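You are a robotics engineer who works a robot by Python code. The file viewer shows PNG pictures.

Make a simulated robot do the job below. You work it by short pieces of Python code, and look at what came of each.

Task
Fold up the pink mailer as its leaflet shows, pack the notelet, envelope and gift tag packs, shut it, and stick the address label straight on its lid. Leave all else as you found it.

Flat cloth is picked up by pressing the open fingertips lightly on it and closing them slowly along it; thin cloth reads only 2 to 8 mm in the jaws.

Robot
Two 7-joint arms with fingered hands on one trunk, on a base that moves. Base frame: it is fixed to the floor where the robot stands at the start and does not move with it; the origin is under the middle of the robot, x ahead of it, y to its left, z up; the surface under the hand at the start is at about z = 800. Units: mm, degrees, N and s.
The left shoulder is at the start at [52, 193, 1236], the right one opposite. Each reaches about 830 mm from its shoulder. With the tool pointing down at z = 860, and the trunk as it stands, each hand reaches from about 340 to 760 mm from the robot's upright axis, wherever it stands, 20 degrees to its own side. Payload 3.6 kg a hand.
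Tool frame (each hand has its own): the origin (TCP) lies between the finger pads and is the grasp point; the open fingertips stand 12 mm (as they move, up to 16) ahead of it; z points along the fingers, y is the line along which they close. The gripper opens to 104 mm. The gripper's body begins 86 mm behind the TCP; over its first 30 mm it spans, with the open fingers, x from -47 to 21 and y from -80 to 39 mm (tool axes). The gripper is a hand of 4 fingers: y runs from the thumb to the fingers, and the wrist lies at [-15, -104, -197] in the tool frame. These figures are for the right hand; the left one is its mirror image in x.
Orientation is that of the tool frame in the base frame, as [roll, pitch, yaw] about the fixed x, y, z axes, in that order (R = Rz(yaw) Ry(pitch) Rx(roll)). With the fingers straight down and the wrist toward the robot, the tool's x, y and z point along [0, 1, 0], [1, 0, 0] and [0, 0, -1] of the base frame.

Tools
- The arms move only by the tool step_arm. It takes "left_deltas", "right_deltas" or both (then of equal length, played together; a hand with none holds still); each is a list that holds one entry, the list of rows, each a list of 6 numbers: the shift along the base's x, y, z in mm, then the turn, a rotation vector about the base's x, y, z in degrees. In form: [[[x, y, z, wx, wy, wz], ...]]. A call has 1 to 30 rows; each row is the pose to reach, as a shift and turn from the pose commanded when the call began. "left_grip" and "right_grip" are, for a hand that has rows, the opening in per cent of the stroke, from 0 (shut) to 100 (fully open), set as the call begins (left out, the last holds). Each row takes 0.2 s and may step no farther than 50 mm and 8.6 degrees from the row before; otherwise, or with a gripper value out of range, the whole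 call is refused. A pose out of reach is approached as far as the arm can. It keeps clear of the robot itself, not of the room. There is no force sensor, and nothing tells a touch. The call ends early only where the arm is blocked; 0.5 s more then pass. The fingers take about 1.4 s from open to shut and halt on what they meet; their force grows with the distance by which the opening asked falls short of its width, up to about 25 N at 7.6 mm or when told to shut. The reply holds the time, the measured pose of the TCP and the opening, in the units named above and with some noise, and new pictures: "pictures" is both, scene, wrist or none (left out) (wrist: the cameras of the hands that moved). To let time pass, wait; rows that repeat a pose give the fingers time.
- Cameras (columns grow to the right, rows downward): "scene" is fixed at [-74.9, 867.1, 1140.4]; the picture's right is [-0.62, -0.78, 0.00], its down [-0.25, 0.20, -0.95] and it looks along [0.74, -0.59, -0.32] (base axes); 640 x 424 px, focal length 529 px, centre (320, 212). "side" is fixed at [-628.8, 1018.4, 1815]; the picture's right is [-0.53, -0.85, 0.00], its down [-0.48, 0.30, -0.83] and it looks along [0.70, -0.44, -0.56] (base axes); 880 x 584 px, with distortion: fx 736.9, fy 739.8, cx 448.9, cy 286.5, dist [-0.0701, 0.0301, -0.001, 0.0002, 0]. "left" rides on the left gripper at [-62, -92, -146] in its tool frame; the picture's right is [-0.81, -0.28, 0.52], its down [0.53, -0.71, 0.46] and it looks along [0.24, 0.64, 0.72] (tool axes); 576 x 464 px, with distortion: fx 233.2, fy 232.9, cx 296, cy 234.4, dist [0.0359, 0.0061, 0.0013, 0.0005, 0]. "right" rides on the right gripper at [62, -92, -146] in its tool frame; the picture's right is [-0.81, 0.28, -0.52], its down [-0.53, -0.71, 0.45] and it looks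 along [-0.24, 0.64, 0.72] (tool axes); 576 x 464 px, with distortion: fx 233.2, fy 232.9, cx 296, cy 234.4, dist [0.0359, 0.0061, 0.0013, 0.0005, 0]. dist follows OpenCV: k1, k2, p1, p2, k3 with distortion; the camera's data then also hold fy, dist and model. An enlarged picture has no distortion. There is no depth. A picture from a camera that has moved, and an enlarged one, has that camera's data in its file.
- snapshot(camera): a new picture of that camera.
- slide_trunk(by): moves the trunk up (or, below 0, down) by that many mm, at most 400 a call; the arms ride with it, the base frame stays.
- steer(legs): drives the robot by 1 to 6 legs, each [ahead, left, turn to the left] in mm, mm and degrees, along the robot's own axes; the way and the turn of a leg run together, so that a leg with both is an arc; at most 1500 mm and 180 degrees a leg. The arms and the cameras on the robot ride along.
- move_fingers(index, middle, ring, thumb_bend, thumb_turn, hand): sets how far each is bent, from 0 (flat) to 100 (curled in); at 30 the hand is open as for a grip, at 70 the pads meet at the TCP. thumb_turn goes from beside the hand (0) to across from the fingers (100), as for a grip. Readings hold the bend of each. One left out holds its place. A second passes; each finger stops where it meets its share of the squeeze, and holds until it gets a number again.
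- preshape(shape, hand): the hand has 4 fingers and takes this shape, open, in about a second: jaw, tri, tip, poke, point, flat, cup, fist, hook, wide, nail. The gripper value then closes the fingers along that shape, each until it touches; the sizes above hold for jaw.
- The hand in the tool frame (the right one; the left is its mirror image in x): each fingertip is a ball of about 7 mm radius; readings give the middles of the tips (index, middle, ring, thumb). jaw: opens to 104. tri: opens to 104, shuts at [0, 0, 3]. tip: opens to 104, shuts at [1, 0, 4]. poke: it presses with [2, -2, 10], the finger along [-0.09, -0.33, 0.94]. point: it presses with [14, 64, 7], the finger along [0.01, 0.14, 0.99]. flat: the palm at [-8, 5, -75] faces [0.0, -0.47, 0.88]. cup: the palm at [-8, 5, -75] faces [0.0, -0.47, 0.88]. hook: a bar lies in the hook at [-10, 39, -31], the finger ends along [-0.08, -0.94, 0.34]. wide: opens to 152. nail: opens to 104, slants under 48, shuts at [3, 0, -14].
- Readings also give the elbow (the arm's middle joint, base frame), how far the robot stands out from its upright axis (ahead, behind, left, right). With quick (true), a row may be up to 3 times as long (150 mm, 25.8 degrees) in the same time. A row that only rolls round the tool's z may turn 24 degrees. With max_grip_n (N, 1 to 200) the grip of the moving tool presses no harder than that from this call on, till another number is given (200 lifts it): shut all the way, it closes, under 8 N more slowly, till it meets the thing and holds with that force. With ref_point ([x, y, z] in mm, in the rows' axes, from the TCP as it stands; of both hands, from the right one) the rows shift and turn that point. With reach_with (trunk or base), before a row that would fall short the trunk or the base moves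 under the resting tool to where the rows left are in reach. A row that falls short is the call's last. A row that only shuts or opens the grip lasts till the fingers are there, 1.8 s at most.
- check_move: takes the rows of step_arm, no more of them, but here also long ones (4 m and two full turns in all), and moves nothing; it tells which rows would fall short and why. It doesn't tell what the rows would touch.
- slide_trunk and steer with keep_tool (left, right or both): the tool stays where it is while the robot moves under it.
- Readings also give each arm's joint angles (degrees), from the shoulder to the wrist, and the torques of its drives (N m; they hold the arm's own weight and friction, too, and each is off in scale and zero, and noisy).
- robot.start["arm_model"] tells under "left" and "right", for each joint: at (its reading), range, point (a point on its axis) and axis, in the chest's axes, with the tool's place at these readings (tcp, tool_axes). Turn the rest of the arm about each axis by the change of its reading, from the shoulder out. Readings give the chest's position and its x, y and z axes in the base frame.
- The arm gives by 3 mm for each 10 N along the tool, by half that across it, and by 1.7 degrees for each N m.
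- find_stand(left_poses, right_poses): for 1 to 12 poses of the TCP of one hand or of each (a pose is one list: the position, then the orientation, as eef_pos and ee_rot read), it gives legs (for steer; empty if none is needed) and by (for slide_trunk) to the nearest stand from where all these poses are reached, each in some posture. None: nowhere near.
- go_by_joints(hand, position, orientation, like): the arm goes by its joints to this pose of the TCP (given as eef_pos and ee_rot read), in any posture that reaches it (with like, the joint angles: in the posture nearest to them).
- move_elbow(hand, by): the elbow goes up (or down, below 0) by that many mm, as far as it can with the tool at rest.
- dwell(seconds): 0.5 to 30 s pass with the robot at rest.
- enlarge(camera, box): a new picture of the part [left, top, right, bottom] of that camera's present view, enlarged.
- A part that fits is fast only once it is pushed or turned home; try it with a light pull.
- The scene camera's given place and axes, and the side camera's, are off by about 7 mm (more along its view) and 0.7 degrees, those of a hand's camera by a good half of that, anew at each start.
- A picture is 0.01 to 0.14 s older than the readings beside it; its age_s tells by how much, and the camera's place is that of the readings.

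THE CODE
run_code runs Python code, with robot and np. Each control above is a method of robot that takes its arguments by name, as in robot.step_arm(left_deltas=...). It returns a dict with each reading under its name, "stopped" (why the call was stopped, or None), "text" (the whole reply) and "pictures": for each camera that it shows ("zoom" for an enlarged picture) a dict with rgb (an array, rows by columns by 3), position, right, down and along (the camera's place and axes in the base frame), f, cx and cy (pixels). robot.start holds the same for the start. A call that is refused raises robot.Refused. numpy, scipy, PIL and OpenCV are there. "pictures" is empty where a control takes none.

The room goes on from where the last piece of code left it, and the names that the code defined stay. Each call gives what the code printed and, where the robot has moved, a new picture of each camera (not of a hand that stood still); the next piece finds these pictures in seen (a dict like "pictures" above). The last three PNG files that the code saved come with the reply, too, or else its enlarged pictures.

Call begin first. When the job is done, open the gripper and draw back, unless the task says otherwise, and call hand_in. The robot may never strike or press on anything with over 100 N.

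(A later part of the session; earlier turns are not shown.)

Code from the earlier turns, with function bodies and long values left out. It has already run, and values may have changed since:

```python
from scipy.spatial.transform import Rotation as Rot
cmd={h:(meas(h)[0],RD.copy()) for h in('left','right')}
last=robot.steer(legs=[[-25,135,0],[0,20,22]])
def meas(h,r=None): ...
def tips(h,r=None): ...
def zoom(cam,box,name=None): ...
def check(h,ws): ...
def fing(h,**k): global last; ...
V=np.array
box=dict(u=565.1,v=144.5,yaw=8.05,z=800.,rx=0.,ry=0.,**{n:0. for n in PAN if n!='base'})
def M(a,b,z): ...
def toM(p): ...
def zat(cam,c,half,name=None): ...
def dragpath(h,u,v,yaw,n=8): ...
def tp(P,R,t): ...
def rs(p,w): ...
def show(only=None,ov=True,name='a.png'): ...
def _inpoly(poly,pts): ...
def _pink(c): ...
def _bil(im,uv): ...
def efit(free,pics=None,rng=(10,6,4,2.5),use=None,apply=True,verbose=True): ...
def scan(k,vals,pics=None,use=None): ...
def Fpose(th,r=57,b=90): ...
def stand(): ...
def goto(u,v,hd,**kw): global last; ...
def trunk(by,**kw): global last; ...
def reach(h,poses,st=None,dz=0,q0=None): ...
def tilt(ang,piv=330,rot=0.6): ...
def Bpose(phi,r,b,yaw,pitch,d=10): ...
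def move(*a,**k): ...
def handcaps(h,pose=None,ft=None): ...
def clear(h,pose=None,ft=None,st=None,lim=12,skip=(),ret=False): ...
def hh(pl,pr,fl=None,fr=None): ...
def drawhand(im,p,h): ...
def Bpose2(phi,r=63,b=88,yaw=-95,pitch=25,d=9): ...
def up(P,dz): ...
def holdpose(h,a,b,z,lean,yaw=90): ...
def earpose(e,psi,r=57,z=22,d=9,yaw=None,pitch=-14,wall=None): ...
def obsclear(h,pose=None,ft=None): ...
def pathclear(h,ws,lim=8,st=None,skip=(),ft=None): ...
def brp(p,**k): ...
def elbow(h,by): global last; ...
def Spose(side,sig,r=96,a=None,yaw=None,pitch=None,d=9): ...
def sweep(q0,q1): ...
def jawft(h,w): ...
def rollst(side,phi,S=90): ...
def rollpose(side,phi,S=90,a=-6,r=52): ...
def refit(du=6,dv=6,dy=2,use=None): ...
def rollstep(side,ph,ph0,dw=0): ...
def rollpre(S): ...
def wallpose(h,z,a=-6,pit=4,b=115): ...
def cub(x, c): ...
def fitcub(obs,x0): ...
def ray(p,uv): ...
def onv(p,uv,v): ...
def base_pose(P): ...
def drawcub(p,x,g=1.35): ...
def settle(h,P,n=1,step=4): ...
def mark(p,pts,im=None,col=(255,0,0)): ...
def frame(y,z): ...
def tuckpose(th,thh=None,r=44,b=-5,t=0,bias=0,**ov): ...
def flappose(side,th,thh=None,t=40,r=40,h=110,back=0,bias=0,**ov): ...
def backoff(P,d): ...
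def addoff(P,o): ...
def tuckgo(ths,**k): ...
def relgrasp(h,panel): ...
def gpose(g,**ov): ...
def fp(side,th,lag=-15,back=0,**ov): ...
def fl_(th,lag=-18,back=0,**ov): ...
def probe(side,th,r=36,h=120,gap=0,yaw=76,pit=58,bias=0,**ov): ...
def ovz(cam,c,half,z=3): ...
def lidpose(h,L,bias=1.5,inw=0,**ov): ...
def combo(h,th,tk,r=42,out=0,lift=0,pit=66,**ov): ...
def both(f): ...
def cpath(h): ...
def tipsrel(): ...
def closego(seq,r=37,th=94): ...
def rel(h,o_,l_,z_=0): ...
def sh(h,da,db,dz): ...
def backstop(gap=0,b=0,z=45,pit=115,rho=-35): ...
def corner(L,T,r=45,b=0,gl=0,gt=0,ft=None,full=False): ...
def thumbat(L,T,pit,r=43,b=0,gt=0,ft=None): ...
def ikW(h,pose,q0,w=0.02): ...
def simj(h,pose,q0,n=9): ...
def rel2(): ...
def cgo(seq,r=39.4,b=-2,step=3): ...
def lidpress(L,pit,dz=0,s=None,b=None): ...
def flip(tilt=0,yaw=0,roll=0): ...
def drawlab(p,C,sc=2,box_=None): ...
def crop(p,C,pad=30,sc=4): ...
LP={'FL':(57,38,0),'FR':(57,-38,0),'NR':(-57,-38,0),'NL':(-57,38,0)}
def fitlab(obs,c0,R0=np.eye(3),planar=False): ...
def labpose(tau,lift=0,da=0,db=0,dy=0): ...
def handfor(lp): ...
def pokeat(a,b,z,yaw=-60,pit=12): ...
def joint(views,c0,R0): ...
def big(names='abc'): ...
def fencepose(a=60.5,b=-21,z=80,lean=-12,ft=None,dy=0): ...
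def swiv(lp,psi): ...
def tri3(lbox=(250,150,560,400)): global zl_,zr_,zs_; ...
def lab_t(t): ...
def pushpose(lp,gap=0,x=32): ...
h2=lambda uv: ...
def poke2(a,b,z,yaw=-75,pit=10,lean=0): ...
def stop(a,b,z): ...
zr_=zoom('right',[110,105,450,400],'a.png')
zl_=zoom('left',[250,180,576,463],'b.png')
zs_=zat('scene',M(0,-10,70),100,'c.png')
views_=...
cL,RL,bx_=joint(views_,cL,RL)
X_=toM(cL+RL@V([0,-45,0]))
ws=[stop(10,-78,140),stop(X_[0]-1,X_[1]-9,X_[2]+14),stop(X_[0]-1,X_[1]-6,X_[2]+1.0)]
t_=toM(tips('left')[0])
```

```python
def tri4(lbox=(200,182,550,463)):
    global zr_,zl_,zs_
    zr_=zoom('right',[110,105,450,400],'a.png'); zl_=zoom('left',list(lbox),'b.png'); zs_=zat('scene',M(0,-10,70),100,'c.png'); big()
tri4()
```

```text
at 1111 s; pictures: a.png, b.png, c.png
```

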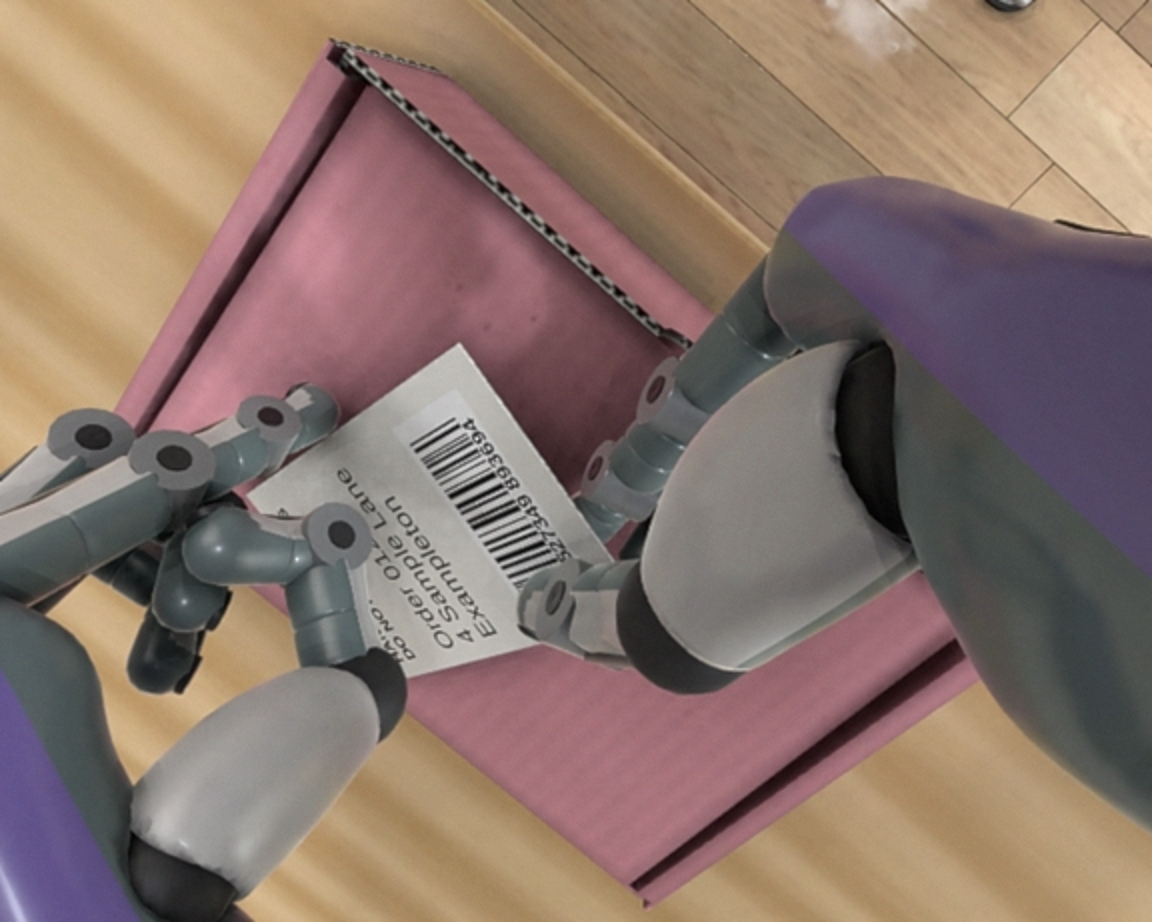

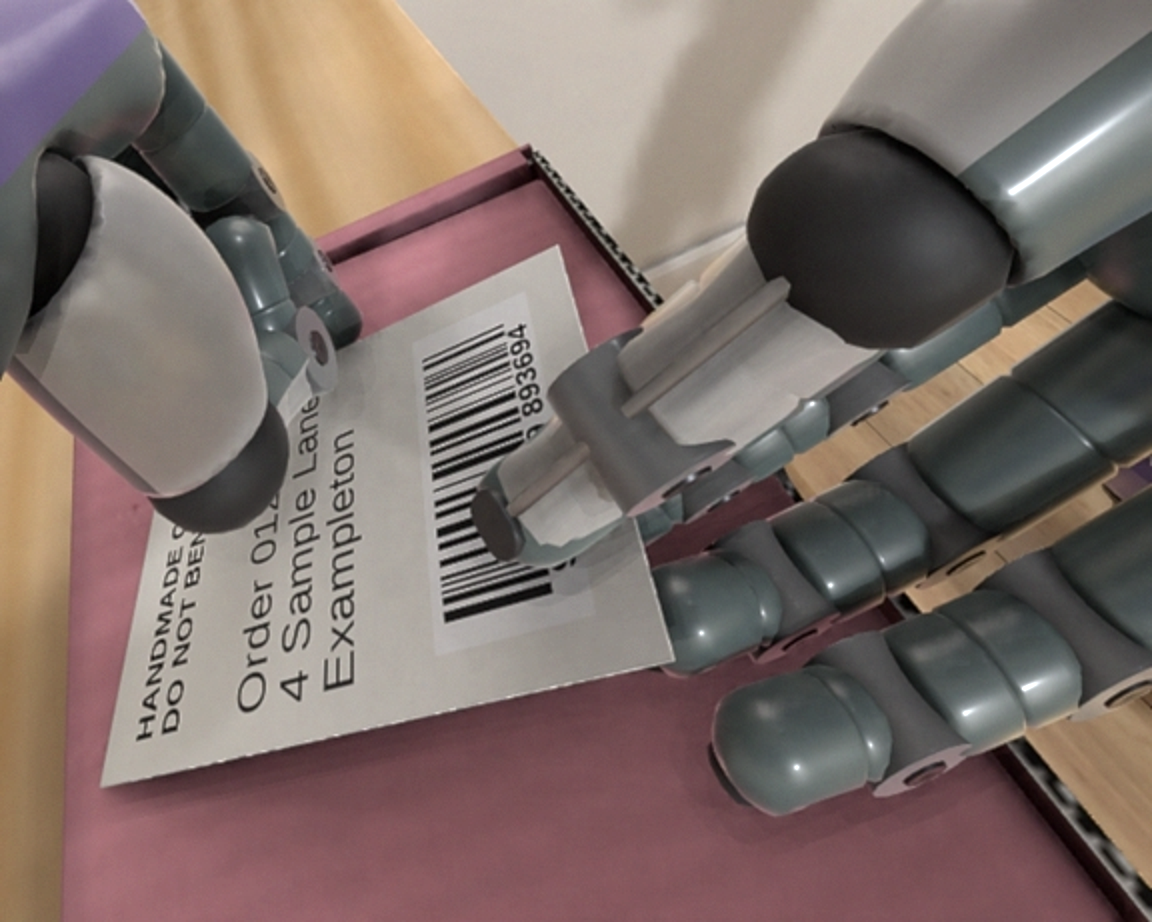

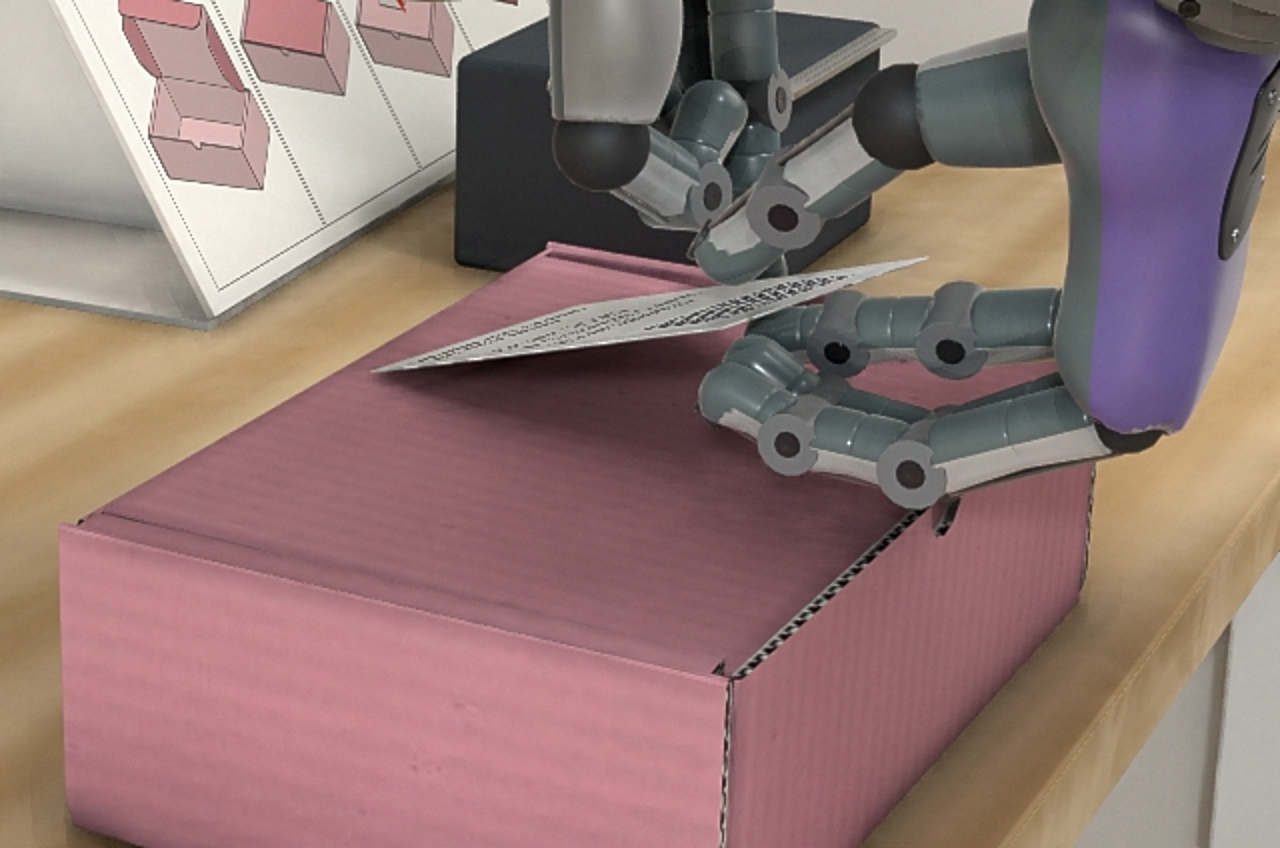

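```python
views_=[(zr_,2,dict(NR=(460,343),FR=(246,494),BL=(646,908),FRb=(329,39))),
        (zl_,2,dict(NL=(674,661),FL=(99,787),NR=(558,245),FRb=(531,145))),
        (zs_,2,dict(BL=(59,526),FLb=(730,682),BR=(549,243),FL=(370,373),NR=(930,257),NL=(722,329)))]
cL,RL,bx_=joint(views_,cL,RL); print(bx_)
print('tips in label frame',((tips('right')-cL)@RL).round(1),((tips('left')[0]-cL)@RL).round(1))
```

```text
res mm [-0.3 -0.  -0.   0.   0.   0.   0.2 -0.   0.   0.1  0.1 -0.   0.1  0.1 -0.2 -0.2  0.1 -0.1 -0.1  0.2 -0.   0.   0.  -0.1 -0.1  0.   0.1 -0.1]
box d [ 0.2  0.1  0.   0.2 -1.5  0.1] cams [-0.1  0.1  0.1  0.   0.5 -0.4  0.2 -0.1 -0.1 -0.  -0.5  0.3 -0.1  0.2  0.  -0.   0.   0.2]
{'FL': [67.6, 0.8, 73.8], 'FR': [47.2, -72.4, 73.4], 'NR': [-56.5, -43.8, 111.0], 'NL': [-36.2, 29.4, 111.5]} rpy [  0.4  19.3 -15.4]
{'u': 537.8616618753485, 'v': 167.90897023622435, 'yaw': -2.2208520055642853}
tips in label frame [[-50.3  12.   -7.7]
 [-55.6  27.8  -9.9]
 [-61.   44.6 -14.1]
 [-49.   18.6  14.7]] [ -0.8 -45.9   3.4]
at 1111 s; pictures: none, as the robot has not moved
```

```python
P_,R_=cmd['right']
d1=RL@V([5,-2,0.]); d2=RL@V([10,-11,0.])
print(hh(meas('left'),(P_+d2,R_)),clear('right',(P_+d2,R_),lim=12))
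move(right=[(P_+d1,R_),(P_+d2,R_)],step=1.5,hold=2)
print(toM(tips('right')).round(1)); tri4()
```

```text
('t2', 't3', 21) 
right at [503.7 166.9 902.6] err [ 0.9 -0.5  0.3] [-0.2  0.1  0.1] w 7.8 J [  60    6  -65  101   10 -110 -121]
[[-31.5  -8.8  98. ]
 [-32.9   8.1  97.7]
 [-34.7  25.9  95.6]
 [-21.6  -4.8 118.8]]
at 1113 s; pictures: scene, right, side, a.png, b.png, c.png
```

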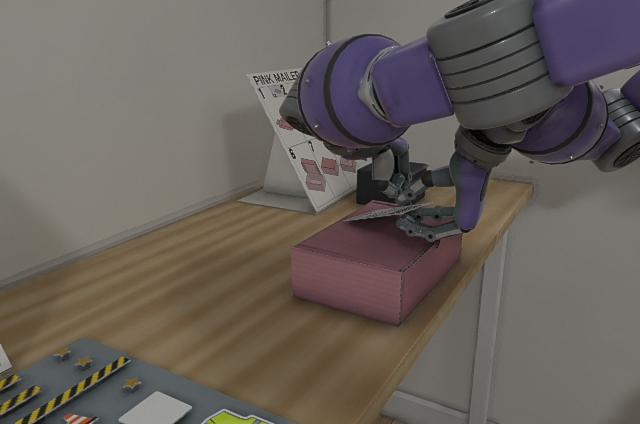

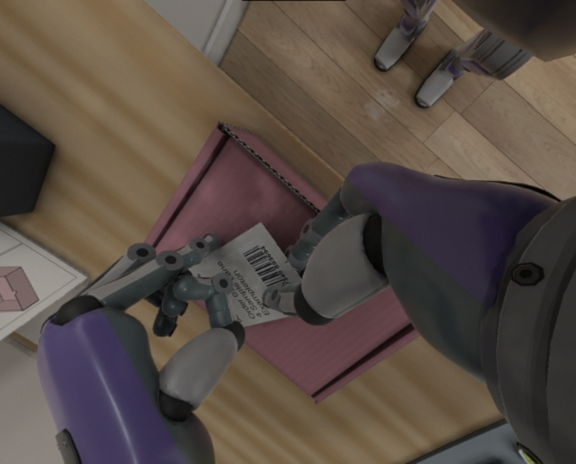

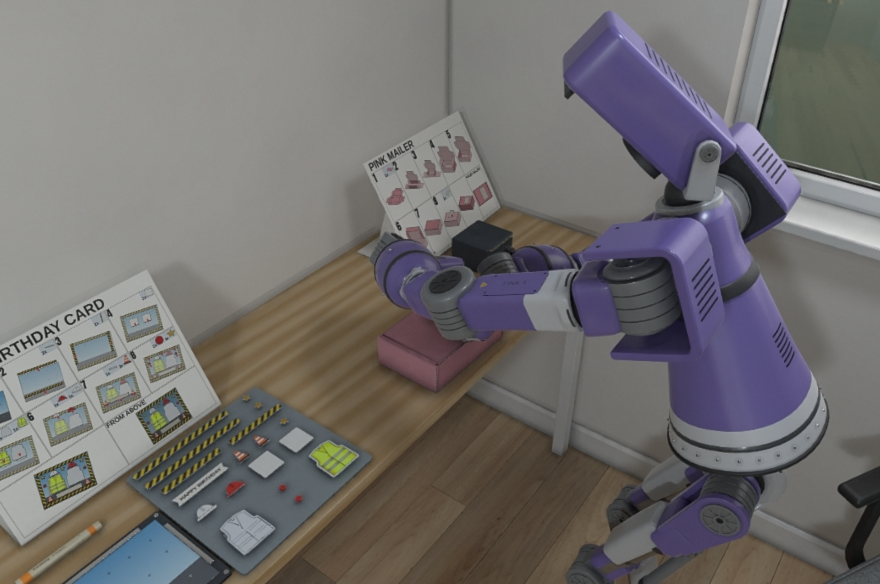

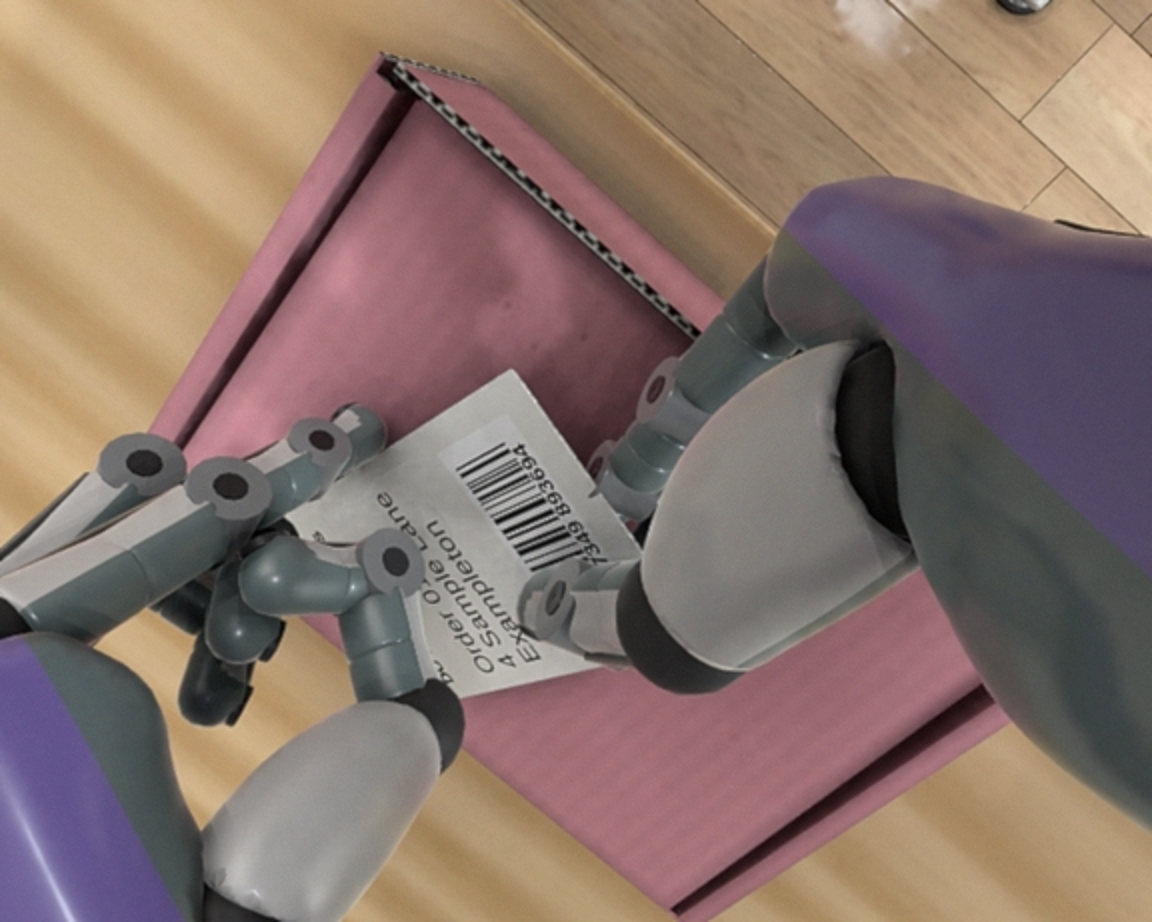

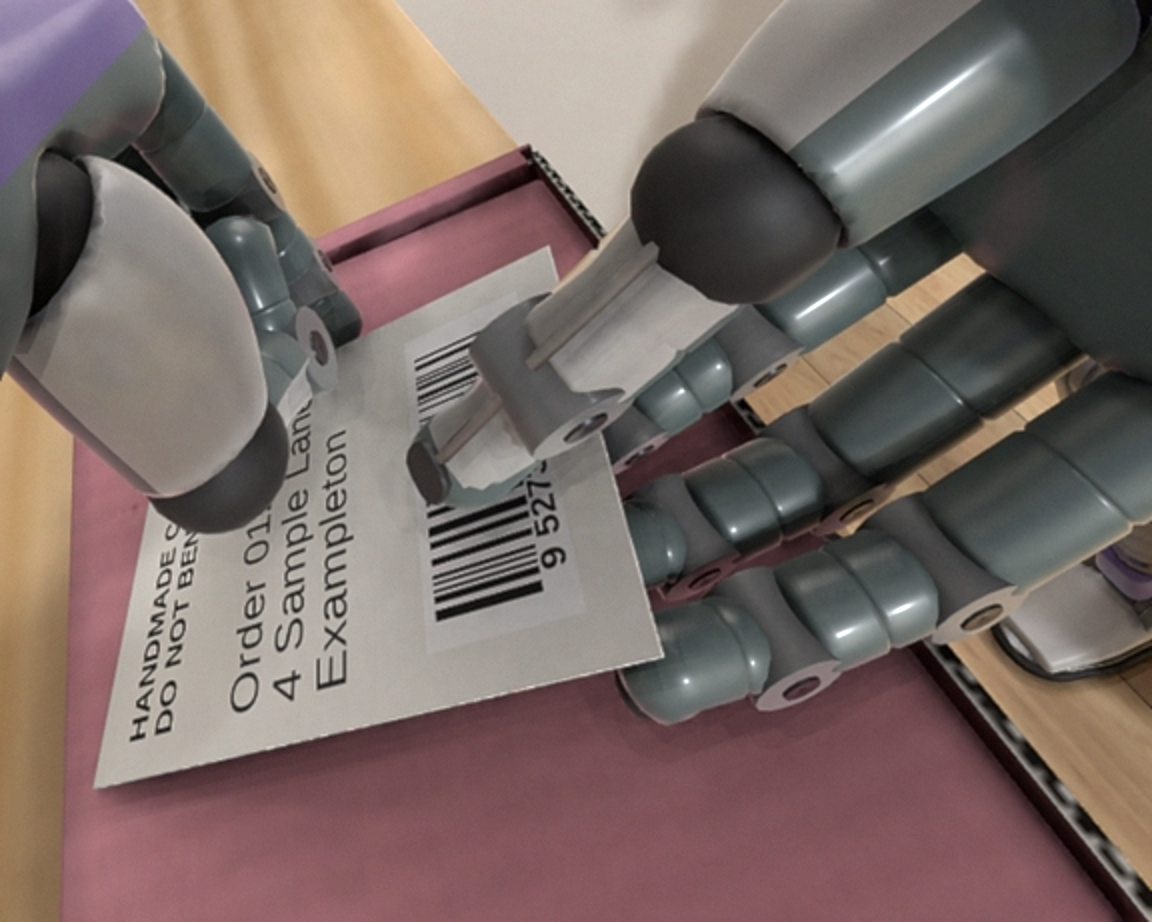

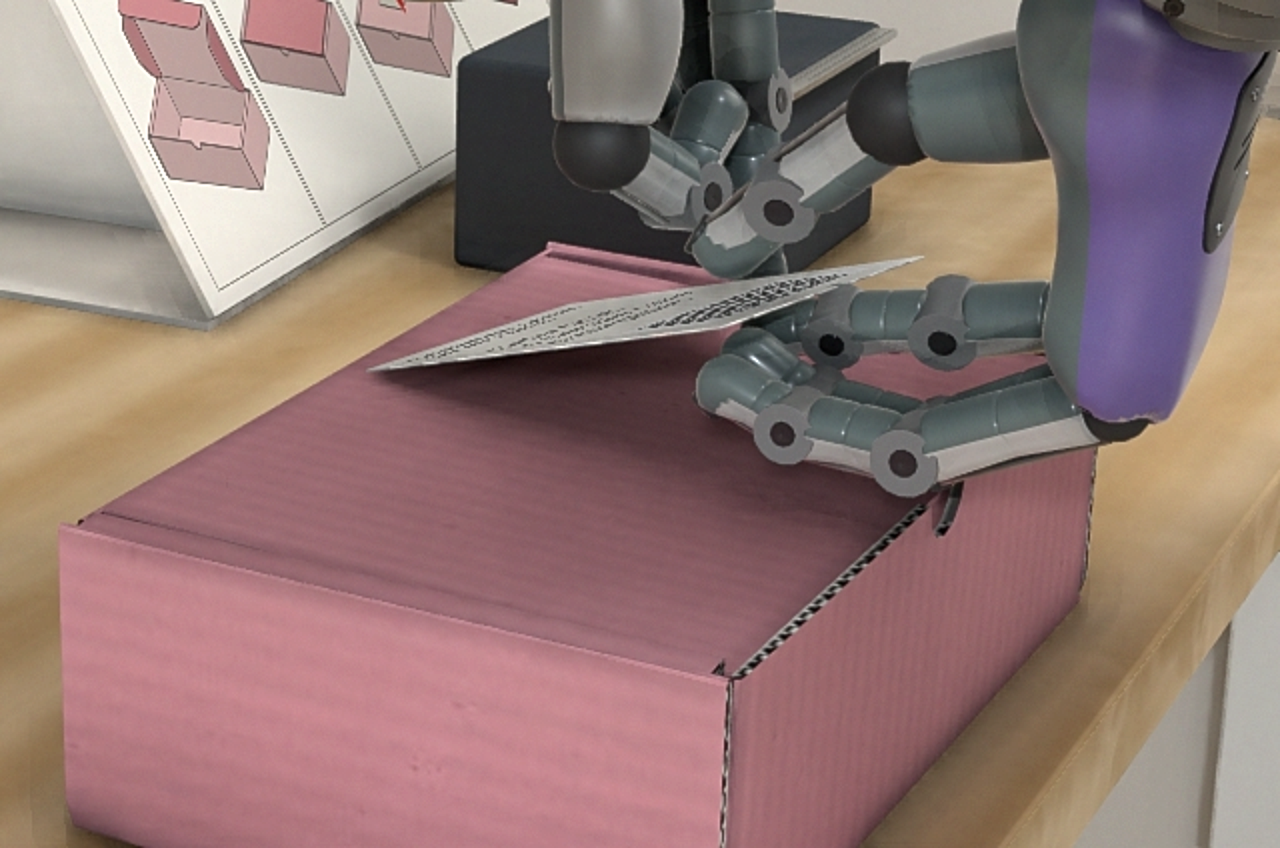

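```python
move(left=[sh('left',0,-5,2),sh('left',5,-8,35)],step=8,hold=0)
ws=[poke2(50,-30,150,-75,10,0),poke2(75,20,150,-70,10,0)]; print(check('left',ws)[:25],[hh(P_,meas('right')) for P_ in ws])
move(left=ws,step=15,ast=6,hold=0)
for tb_ in(66,68,69.5):
    fing('right',thumb_bend=tb_)
tri4((266,150,576,400))
```

```text
left at [540.6  94.6 931.4] err [ 2.7  0.4 -1.3] [ 0.6 -0.1 -0. ] w 0.1 J [ 90  11 -76  47 120 -74 -66]
every row is in reach
lef [('cam', 'wrist', 61), ('i3', 't3', 90)]
left at [617.9 188.7 951.7] err [ 2.3  1.2 -0.8] [ 0.1  0.  -0.2] w 0.1 J [ 94  30 -81  68 110 -49 -49]
right [69.0, 72.0, 72.0, 66.0, 98.0] [[5.7, 4.4, 4.3], [-10.9, 1.7, 2.8], [-28.9, 0.6, 1.6], [5.6, -13.2, 3.9]]
right [68.0, 72.0, 72.0, 68.0, 98.0] [[5.7, 4.4, 4.3], [-10.9, 1.7, 2.8], [-28.9, 0.6, 1.6], [6.7, -12.4, 4.2]]
right [68.0, 72.0, 72.0, 69.0, 98.0] [[5.7, 4.1, 4.5], [-10.9, 1.7, 2.8], [-28.9, 0.6, 1.6], [7.0, -11.1, 3.6]]
at 1120 s; pictures: scene, right, left, side, a.png, b.png, c.png
```

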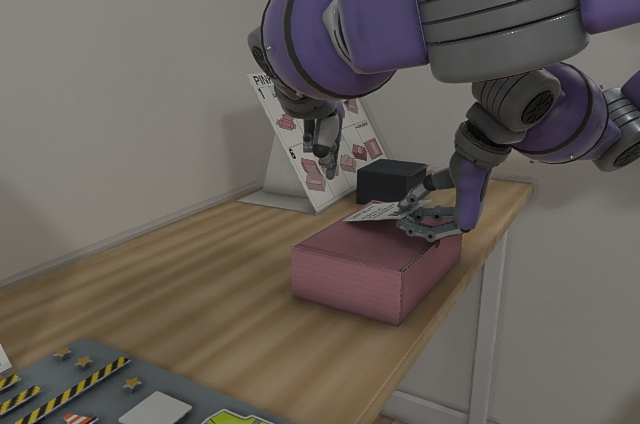

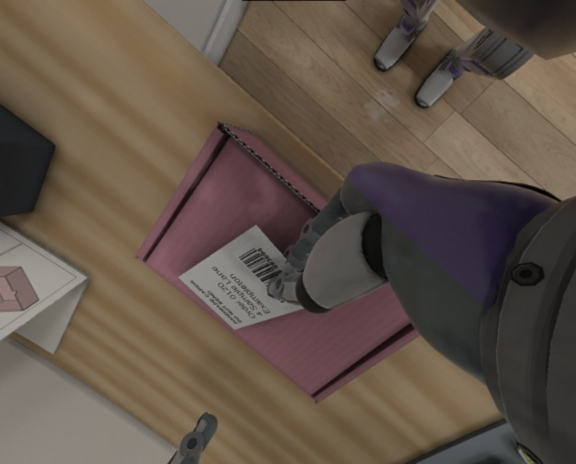

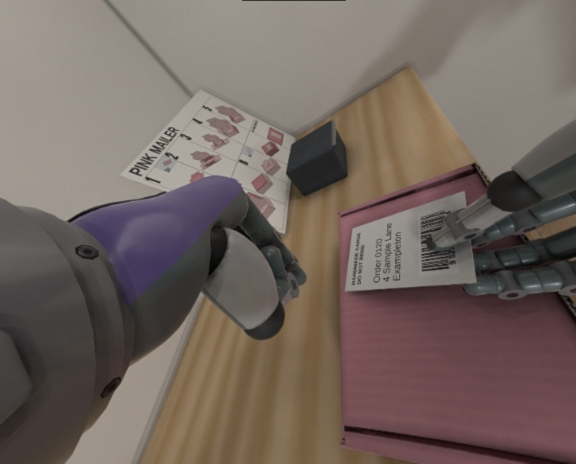

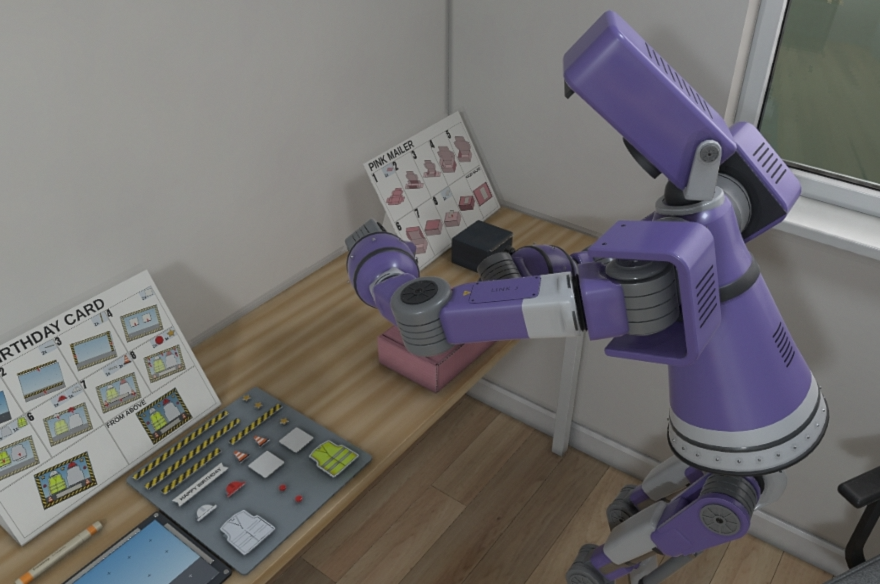

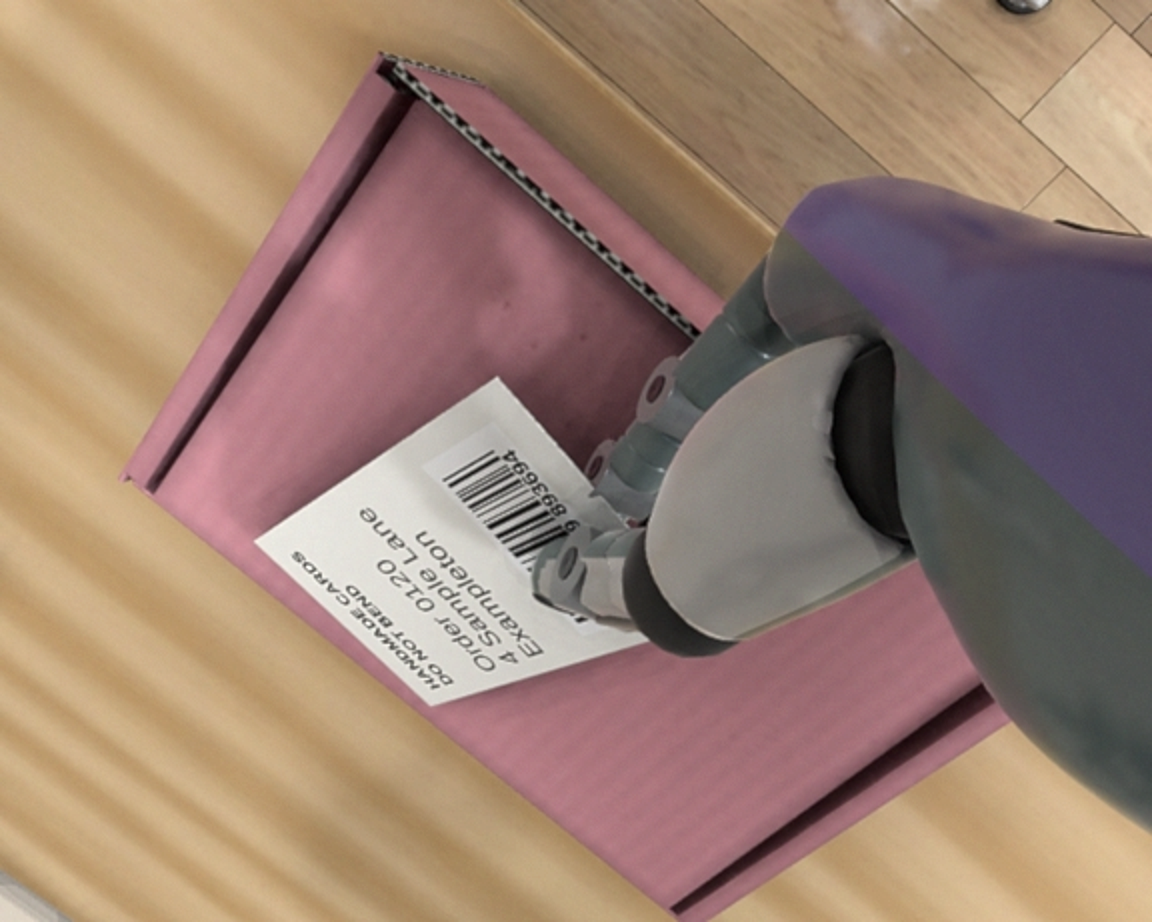

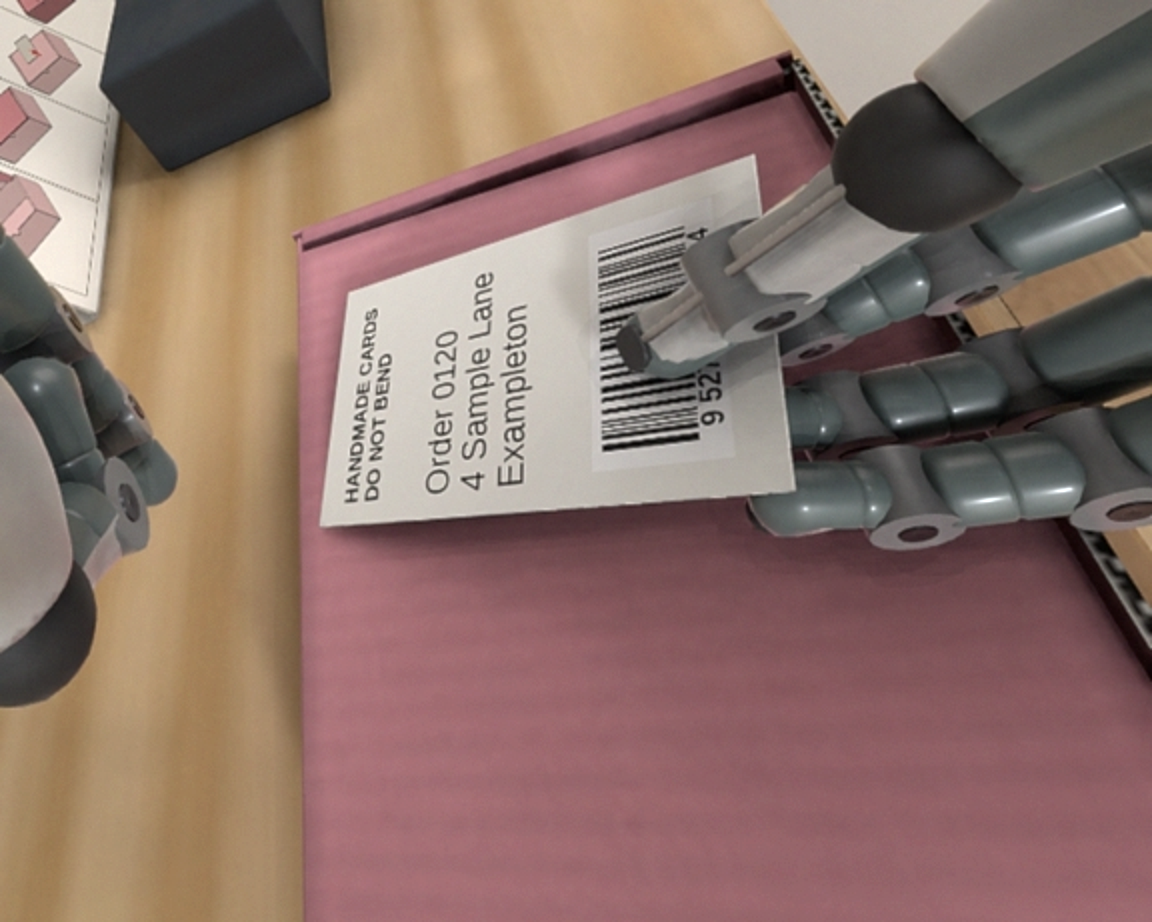

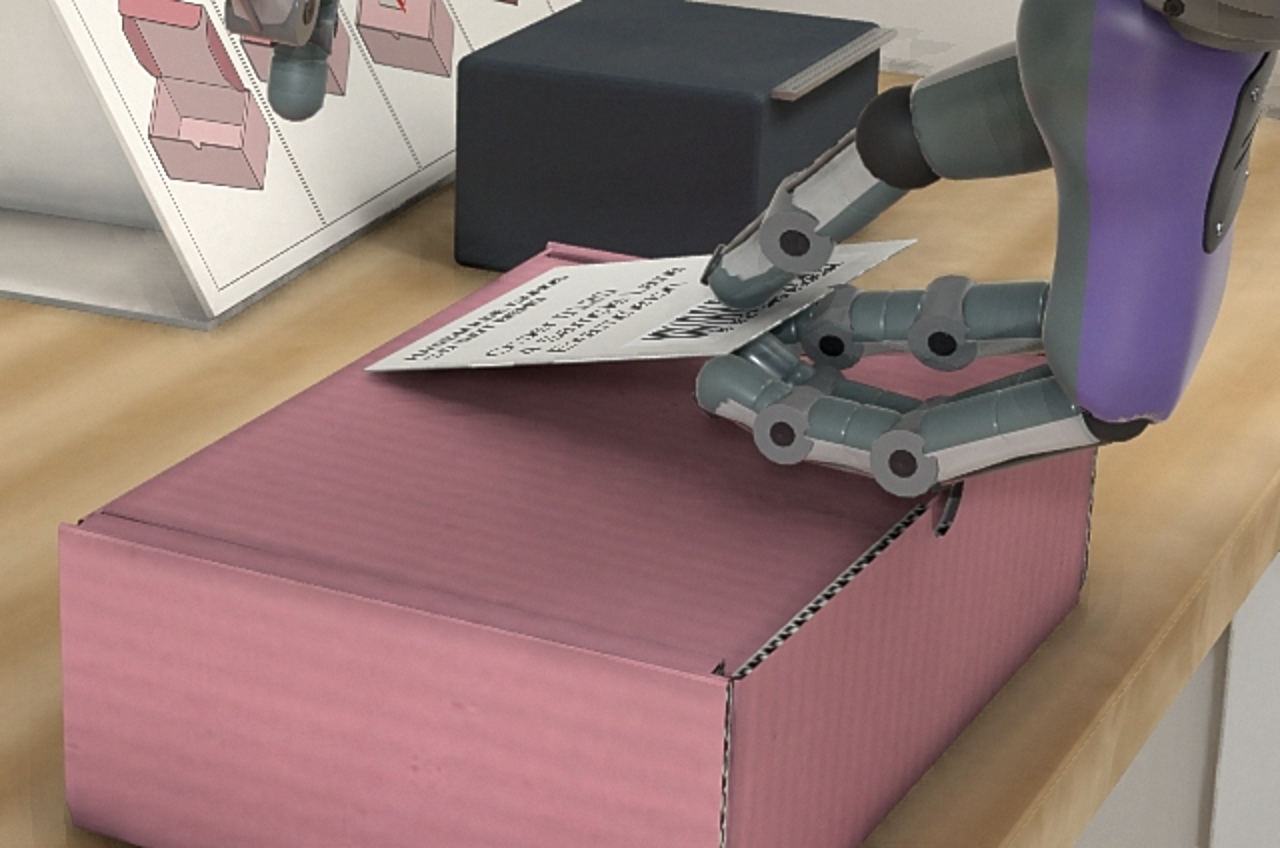

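```python
import inspect
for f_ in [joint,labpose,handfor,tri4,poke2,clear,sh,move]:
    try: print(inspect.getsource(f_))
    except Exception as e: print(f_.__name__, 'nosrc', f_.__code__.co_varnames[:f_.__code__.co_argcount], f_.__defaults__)
print(LP)
views_=[(zr_,2,{'NR':(498,376),'FR':(254,541),'FL':(431,707),'BR':(120,477),'FRb':(381,53)}),
(zl_,2,{'FL':(319,526),'FR':(348,292),'NR':(755,154),'NL':(796,490),'BR':(293,236),'FRb':(790,53)}),
(zs_,2,{'FL':(363,371),'FR':(558,265),'NR':(918,239),'NL':(730,354),'BL':(59,526),'FLb':(730,682),'BR':(549,243)})]
cL,RL,bx_=joint(views_,cL,RL)
print(bx_)
tri4()
```

```text
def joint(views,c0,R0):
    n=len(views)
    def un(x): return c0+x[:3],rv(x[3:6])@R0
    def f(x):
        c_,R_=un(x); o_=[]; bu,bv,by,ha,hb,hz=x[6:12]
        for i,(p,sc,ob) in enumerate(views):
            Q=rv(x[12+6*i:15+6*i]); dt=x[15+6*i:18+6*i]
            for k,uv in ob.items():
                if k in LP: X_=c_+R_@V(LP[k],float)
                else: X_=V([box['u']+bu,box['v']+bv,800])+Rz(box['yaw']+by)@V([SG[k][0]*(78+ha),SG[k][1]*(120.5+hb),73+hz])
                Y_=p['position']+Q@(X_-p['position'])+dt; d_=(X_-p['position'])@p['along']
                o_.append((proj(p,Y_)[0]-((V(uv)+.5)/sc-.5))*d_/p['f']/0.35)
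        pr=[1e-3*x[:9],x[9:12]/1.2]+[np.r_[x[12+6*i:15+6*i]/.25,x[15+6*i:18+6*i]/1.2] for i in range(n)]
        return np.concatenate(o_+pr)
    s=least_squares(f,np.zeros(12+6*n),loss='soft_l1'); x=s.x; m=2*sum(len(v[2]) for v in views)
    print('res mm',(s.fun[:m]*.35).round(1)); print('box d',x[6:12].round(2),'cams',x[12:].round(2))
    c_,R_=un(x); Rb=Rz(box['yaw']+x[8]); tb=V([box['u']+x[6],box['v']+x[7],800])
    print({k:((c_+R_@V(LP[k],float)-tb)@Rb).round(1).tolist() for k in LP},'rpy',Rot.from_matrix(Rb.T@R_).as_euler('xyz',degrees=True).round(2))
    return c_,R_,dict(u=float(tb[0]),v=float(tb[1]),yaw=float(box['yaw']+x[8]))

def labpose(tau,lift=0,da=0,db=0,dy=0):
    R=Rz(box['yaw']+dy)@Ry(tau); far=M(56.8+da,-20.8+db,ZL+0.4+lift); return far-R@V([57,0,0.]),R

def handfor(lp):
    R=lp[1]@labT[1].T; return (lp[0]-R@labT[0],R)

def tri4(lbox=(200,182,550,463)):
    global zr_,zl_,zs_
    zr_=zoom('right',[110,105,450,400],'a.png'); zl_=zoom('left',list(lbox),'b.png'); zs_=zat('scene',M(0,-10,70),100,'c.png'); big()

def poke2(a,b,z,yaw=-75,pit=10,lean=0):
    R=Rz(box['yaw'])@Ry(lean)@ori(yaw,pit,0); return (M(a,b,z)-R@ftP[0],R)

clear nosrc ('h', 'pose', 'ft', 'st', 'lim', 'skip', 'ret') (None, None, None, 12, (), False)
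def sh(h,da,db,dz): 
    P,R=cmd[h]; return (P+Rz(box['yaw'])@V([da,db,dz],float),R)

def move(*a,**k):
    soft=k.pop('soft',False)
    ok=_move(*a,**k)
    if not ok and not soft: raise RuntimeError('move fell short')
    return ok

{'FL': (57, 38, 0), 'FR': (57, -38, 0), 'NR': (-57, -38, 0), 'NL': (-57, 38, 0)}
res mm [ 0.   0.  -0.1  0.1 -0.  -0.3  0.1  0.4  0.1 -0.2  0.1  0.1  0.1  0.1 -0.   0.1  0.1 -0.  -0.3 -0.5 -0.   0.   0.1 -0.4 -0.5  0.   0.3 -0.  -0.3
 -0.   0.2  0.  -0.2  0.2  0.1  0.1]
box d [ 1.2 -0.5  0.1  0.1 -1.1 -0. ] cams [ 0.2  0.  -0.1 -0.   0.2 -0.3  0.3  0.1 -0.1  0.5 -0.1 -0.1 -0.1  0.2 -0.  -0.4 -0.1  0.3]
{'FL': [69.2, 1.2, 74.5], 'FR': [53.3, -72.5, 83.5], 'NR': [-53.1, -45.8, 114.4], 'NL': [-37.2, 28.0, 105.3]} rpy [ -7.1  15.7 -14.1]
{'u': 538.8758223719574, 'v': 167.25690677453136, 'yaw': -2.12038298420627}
at 1120 s; pictures: a.png, b.png, c.png
```

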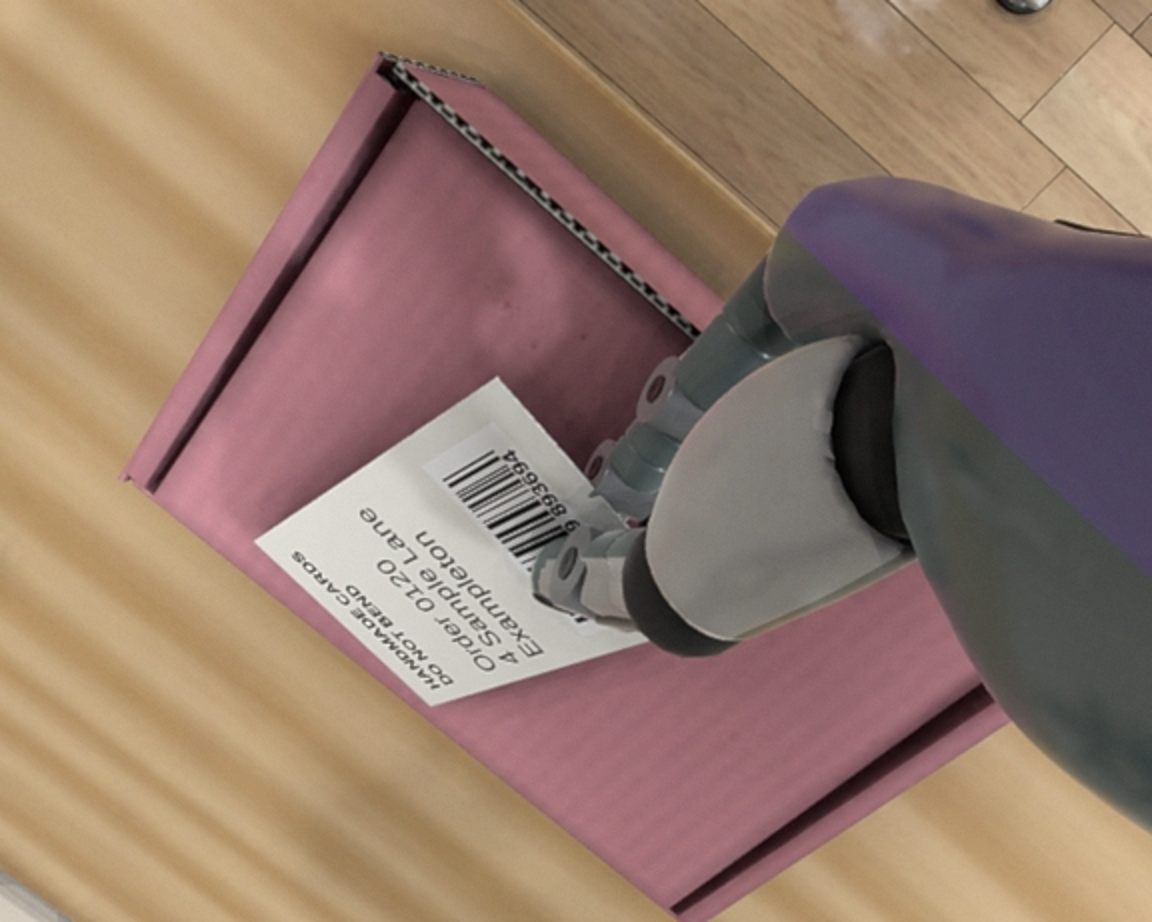

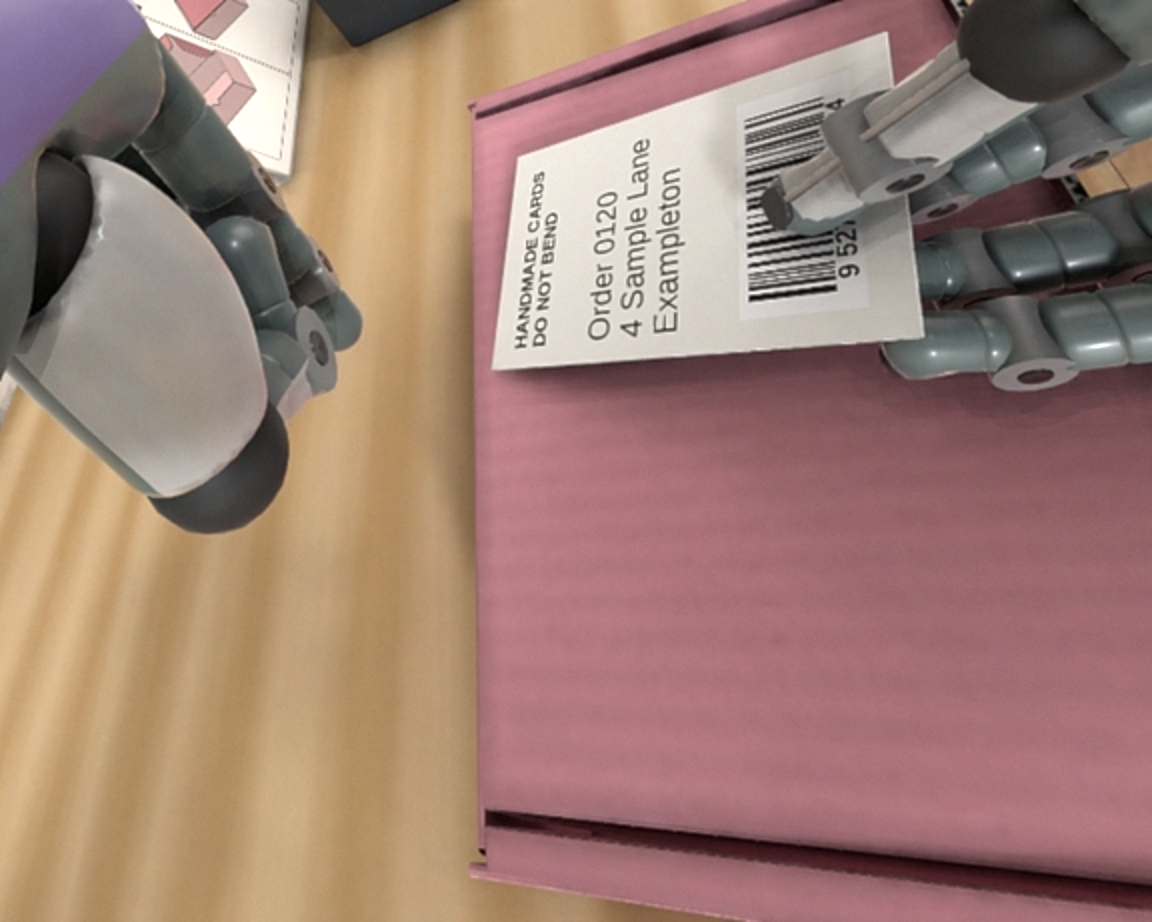

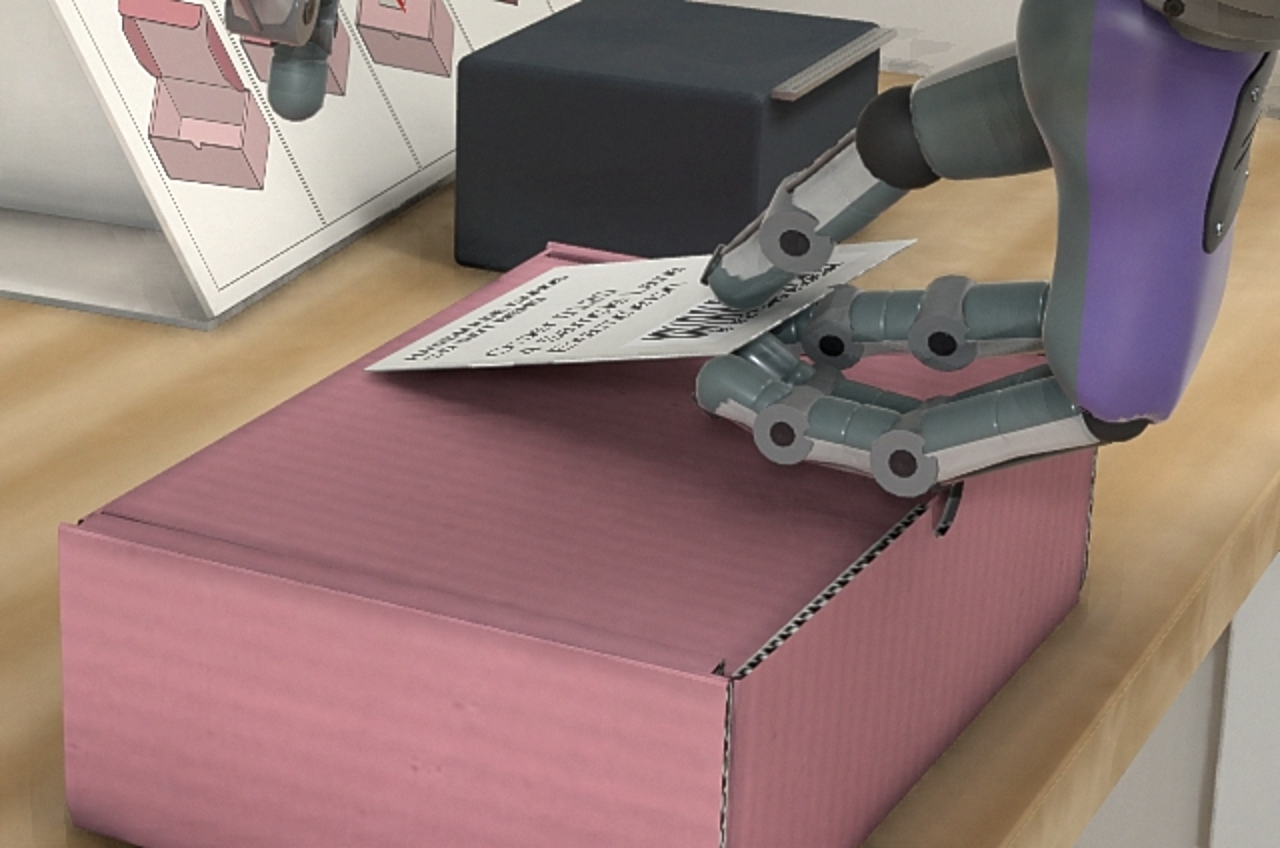

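```python
print(box)
Pc_,Rc_=cmd['right']; labT=(Rc_.T@(cL-Pc_),Rc_.T@RL)
print('cur', toM(Pc_), clear('right',cmd['right']))
print([toM(t) for t in tips('right')])
print(last.keys())
for tau in [16,18,20,22,24]:
    hp_=handfor(labpose(tau,lift=0))
    print(tau, toM(hp_[0]).round(1), Rot.from_matrix(hp_[1]@Rc_.T).as_rotvec(degrees=True).round(1))
    print(clear('right',hp_))
    print(check('right',[hp_]))
```

```text
{'u': 537.6358863179674, 'v': 167.7898214918694, 'yaw': -2.2389970974484292, 'z': 800.1, 'rx': -0.1, 'ry': -0.1, 'F': 89.60266920006252, 'B': 91, 'Lid': 89.75987442920221, 'Tuck': 90, 'FL': 90, 'BL': 90, 'SL': 90.72899532309694, 'TL': 90, 'IL': 90, 'WL': 96.12324197911944, 'FR': 90, 'BR': 90, 'SR': 90.53014608806096, 'TR': 90, 'IR': 90, 'WR': 89.98992393605104}
cur [-34.8  -1.7 102.3] 
[array([-31.3,  -8.6,  98.3]), array([-32.9,   8.2,  97.8]), array([-34.7,  26. ,  95.7]), array([-25.3,  -6.7, 112.2])]
dict_keys(['stopped', 'text', 'time_s', 'left_eef_pos', 'left_ee_rot', 'left_width', 'left_shape', 'left_bend', 'left_fingertips', 'left_joint angles', 'left_joint torques', 'left_elbow', 'right_eef_pos', 'right_ee_rot', 'right_width', 'right_shape', 'right_bend', 'right_fingertips', 'right_joint angles', 'right_joint torques', 'right_elbow', 'trunk travel left (down, up)', 'robot x, y, heading', 'stands out', 'chest position', 'chest axes', 'pictures'])
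16 [-45.6 -10.4  98.4] [ 6.8 -0.8 12. ]
F-m2:11 F-m1:12
every row is in reach
right fingertips at the last pose, as now bent (base frame): [[401.0, 330.0, 893.0], [389.0, 343.0, 895.0], [379.0, 357.0, 896.0], [405.0, 334.0, 907.0]]
18 [-44.6 -10.4 102. ] [ 7.1  1.2 11.9]

every row is in reach
right fingertips at the last pose, as now bent (base frame): [[401.0, 330.0, 897.0], [390.0, 343.0, 899.0], [380.0, 357.0, 900.0], [406.0, 334.0, 910.0]]
20 [-43.6 -10.4 105.5] [ 7.4  3.1 11.8]

every row is in reach
right fingertips at the last pose, as now bent (base frame): [[402.0, 331.0, 900.0], [391.0, 344.0, 902.0], [381.0, 358.0, 903.0], [407.0, 334.0, 914.0]]
22 [-42.4 -10.4 109. ] [ 7.7  5.1 11.7]

every row is in reach
right fingertips at the last pose, as now bent (base frame): [[403.0, 331.0, 903.0], [392.0, 344.0, 906.0], [382.0, 358.0, 907.0], [409.0, 335.0, 917.0]]
24 [-41.1 -10.4 112.4] [ 8.   7.1 11.5]

every row is in reach
right fingertips at the last pose, as now bent (base frame): [[404.0, 331.0, 907.0], [393.0, 344.0, 909.0], [383.0, 358.0, 911.0], [410.0, 335.0, 920.0]]
at 1120 s; pictures: scene, side
```

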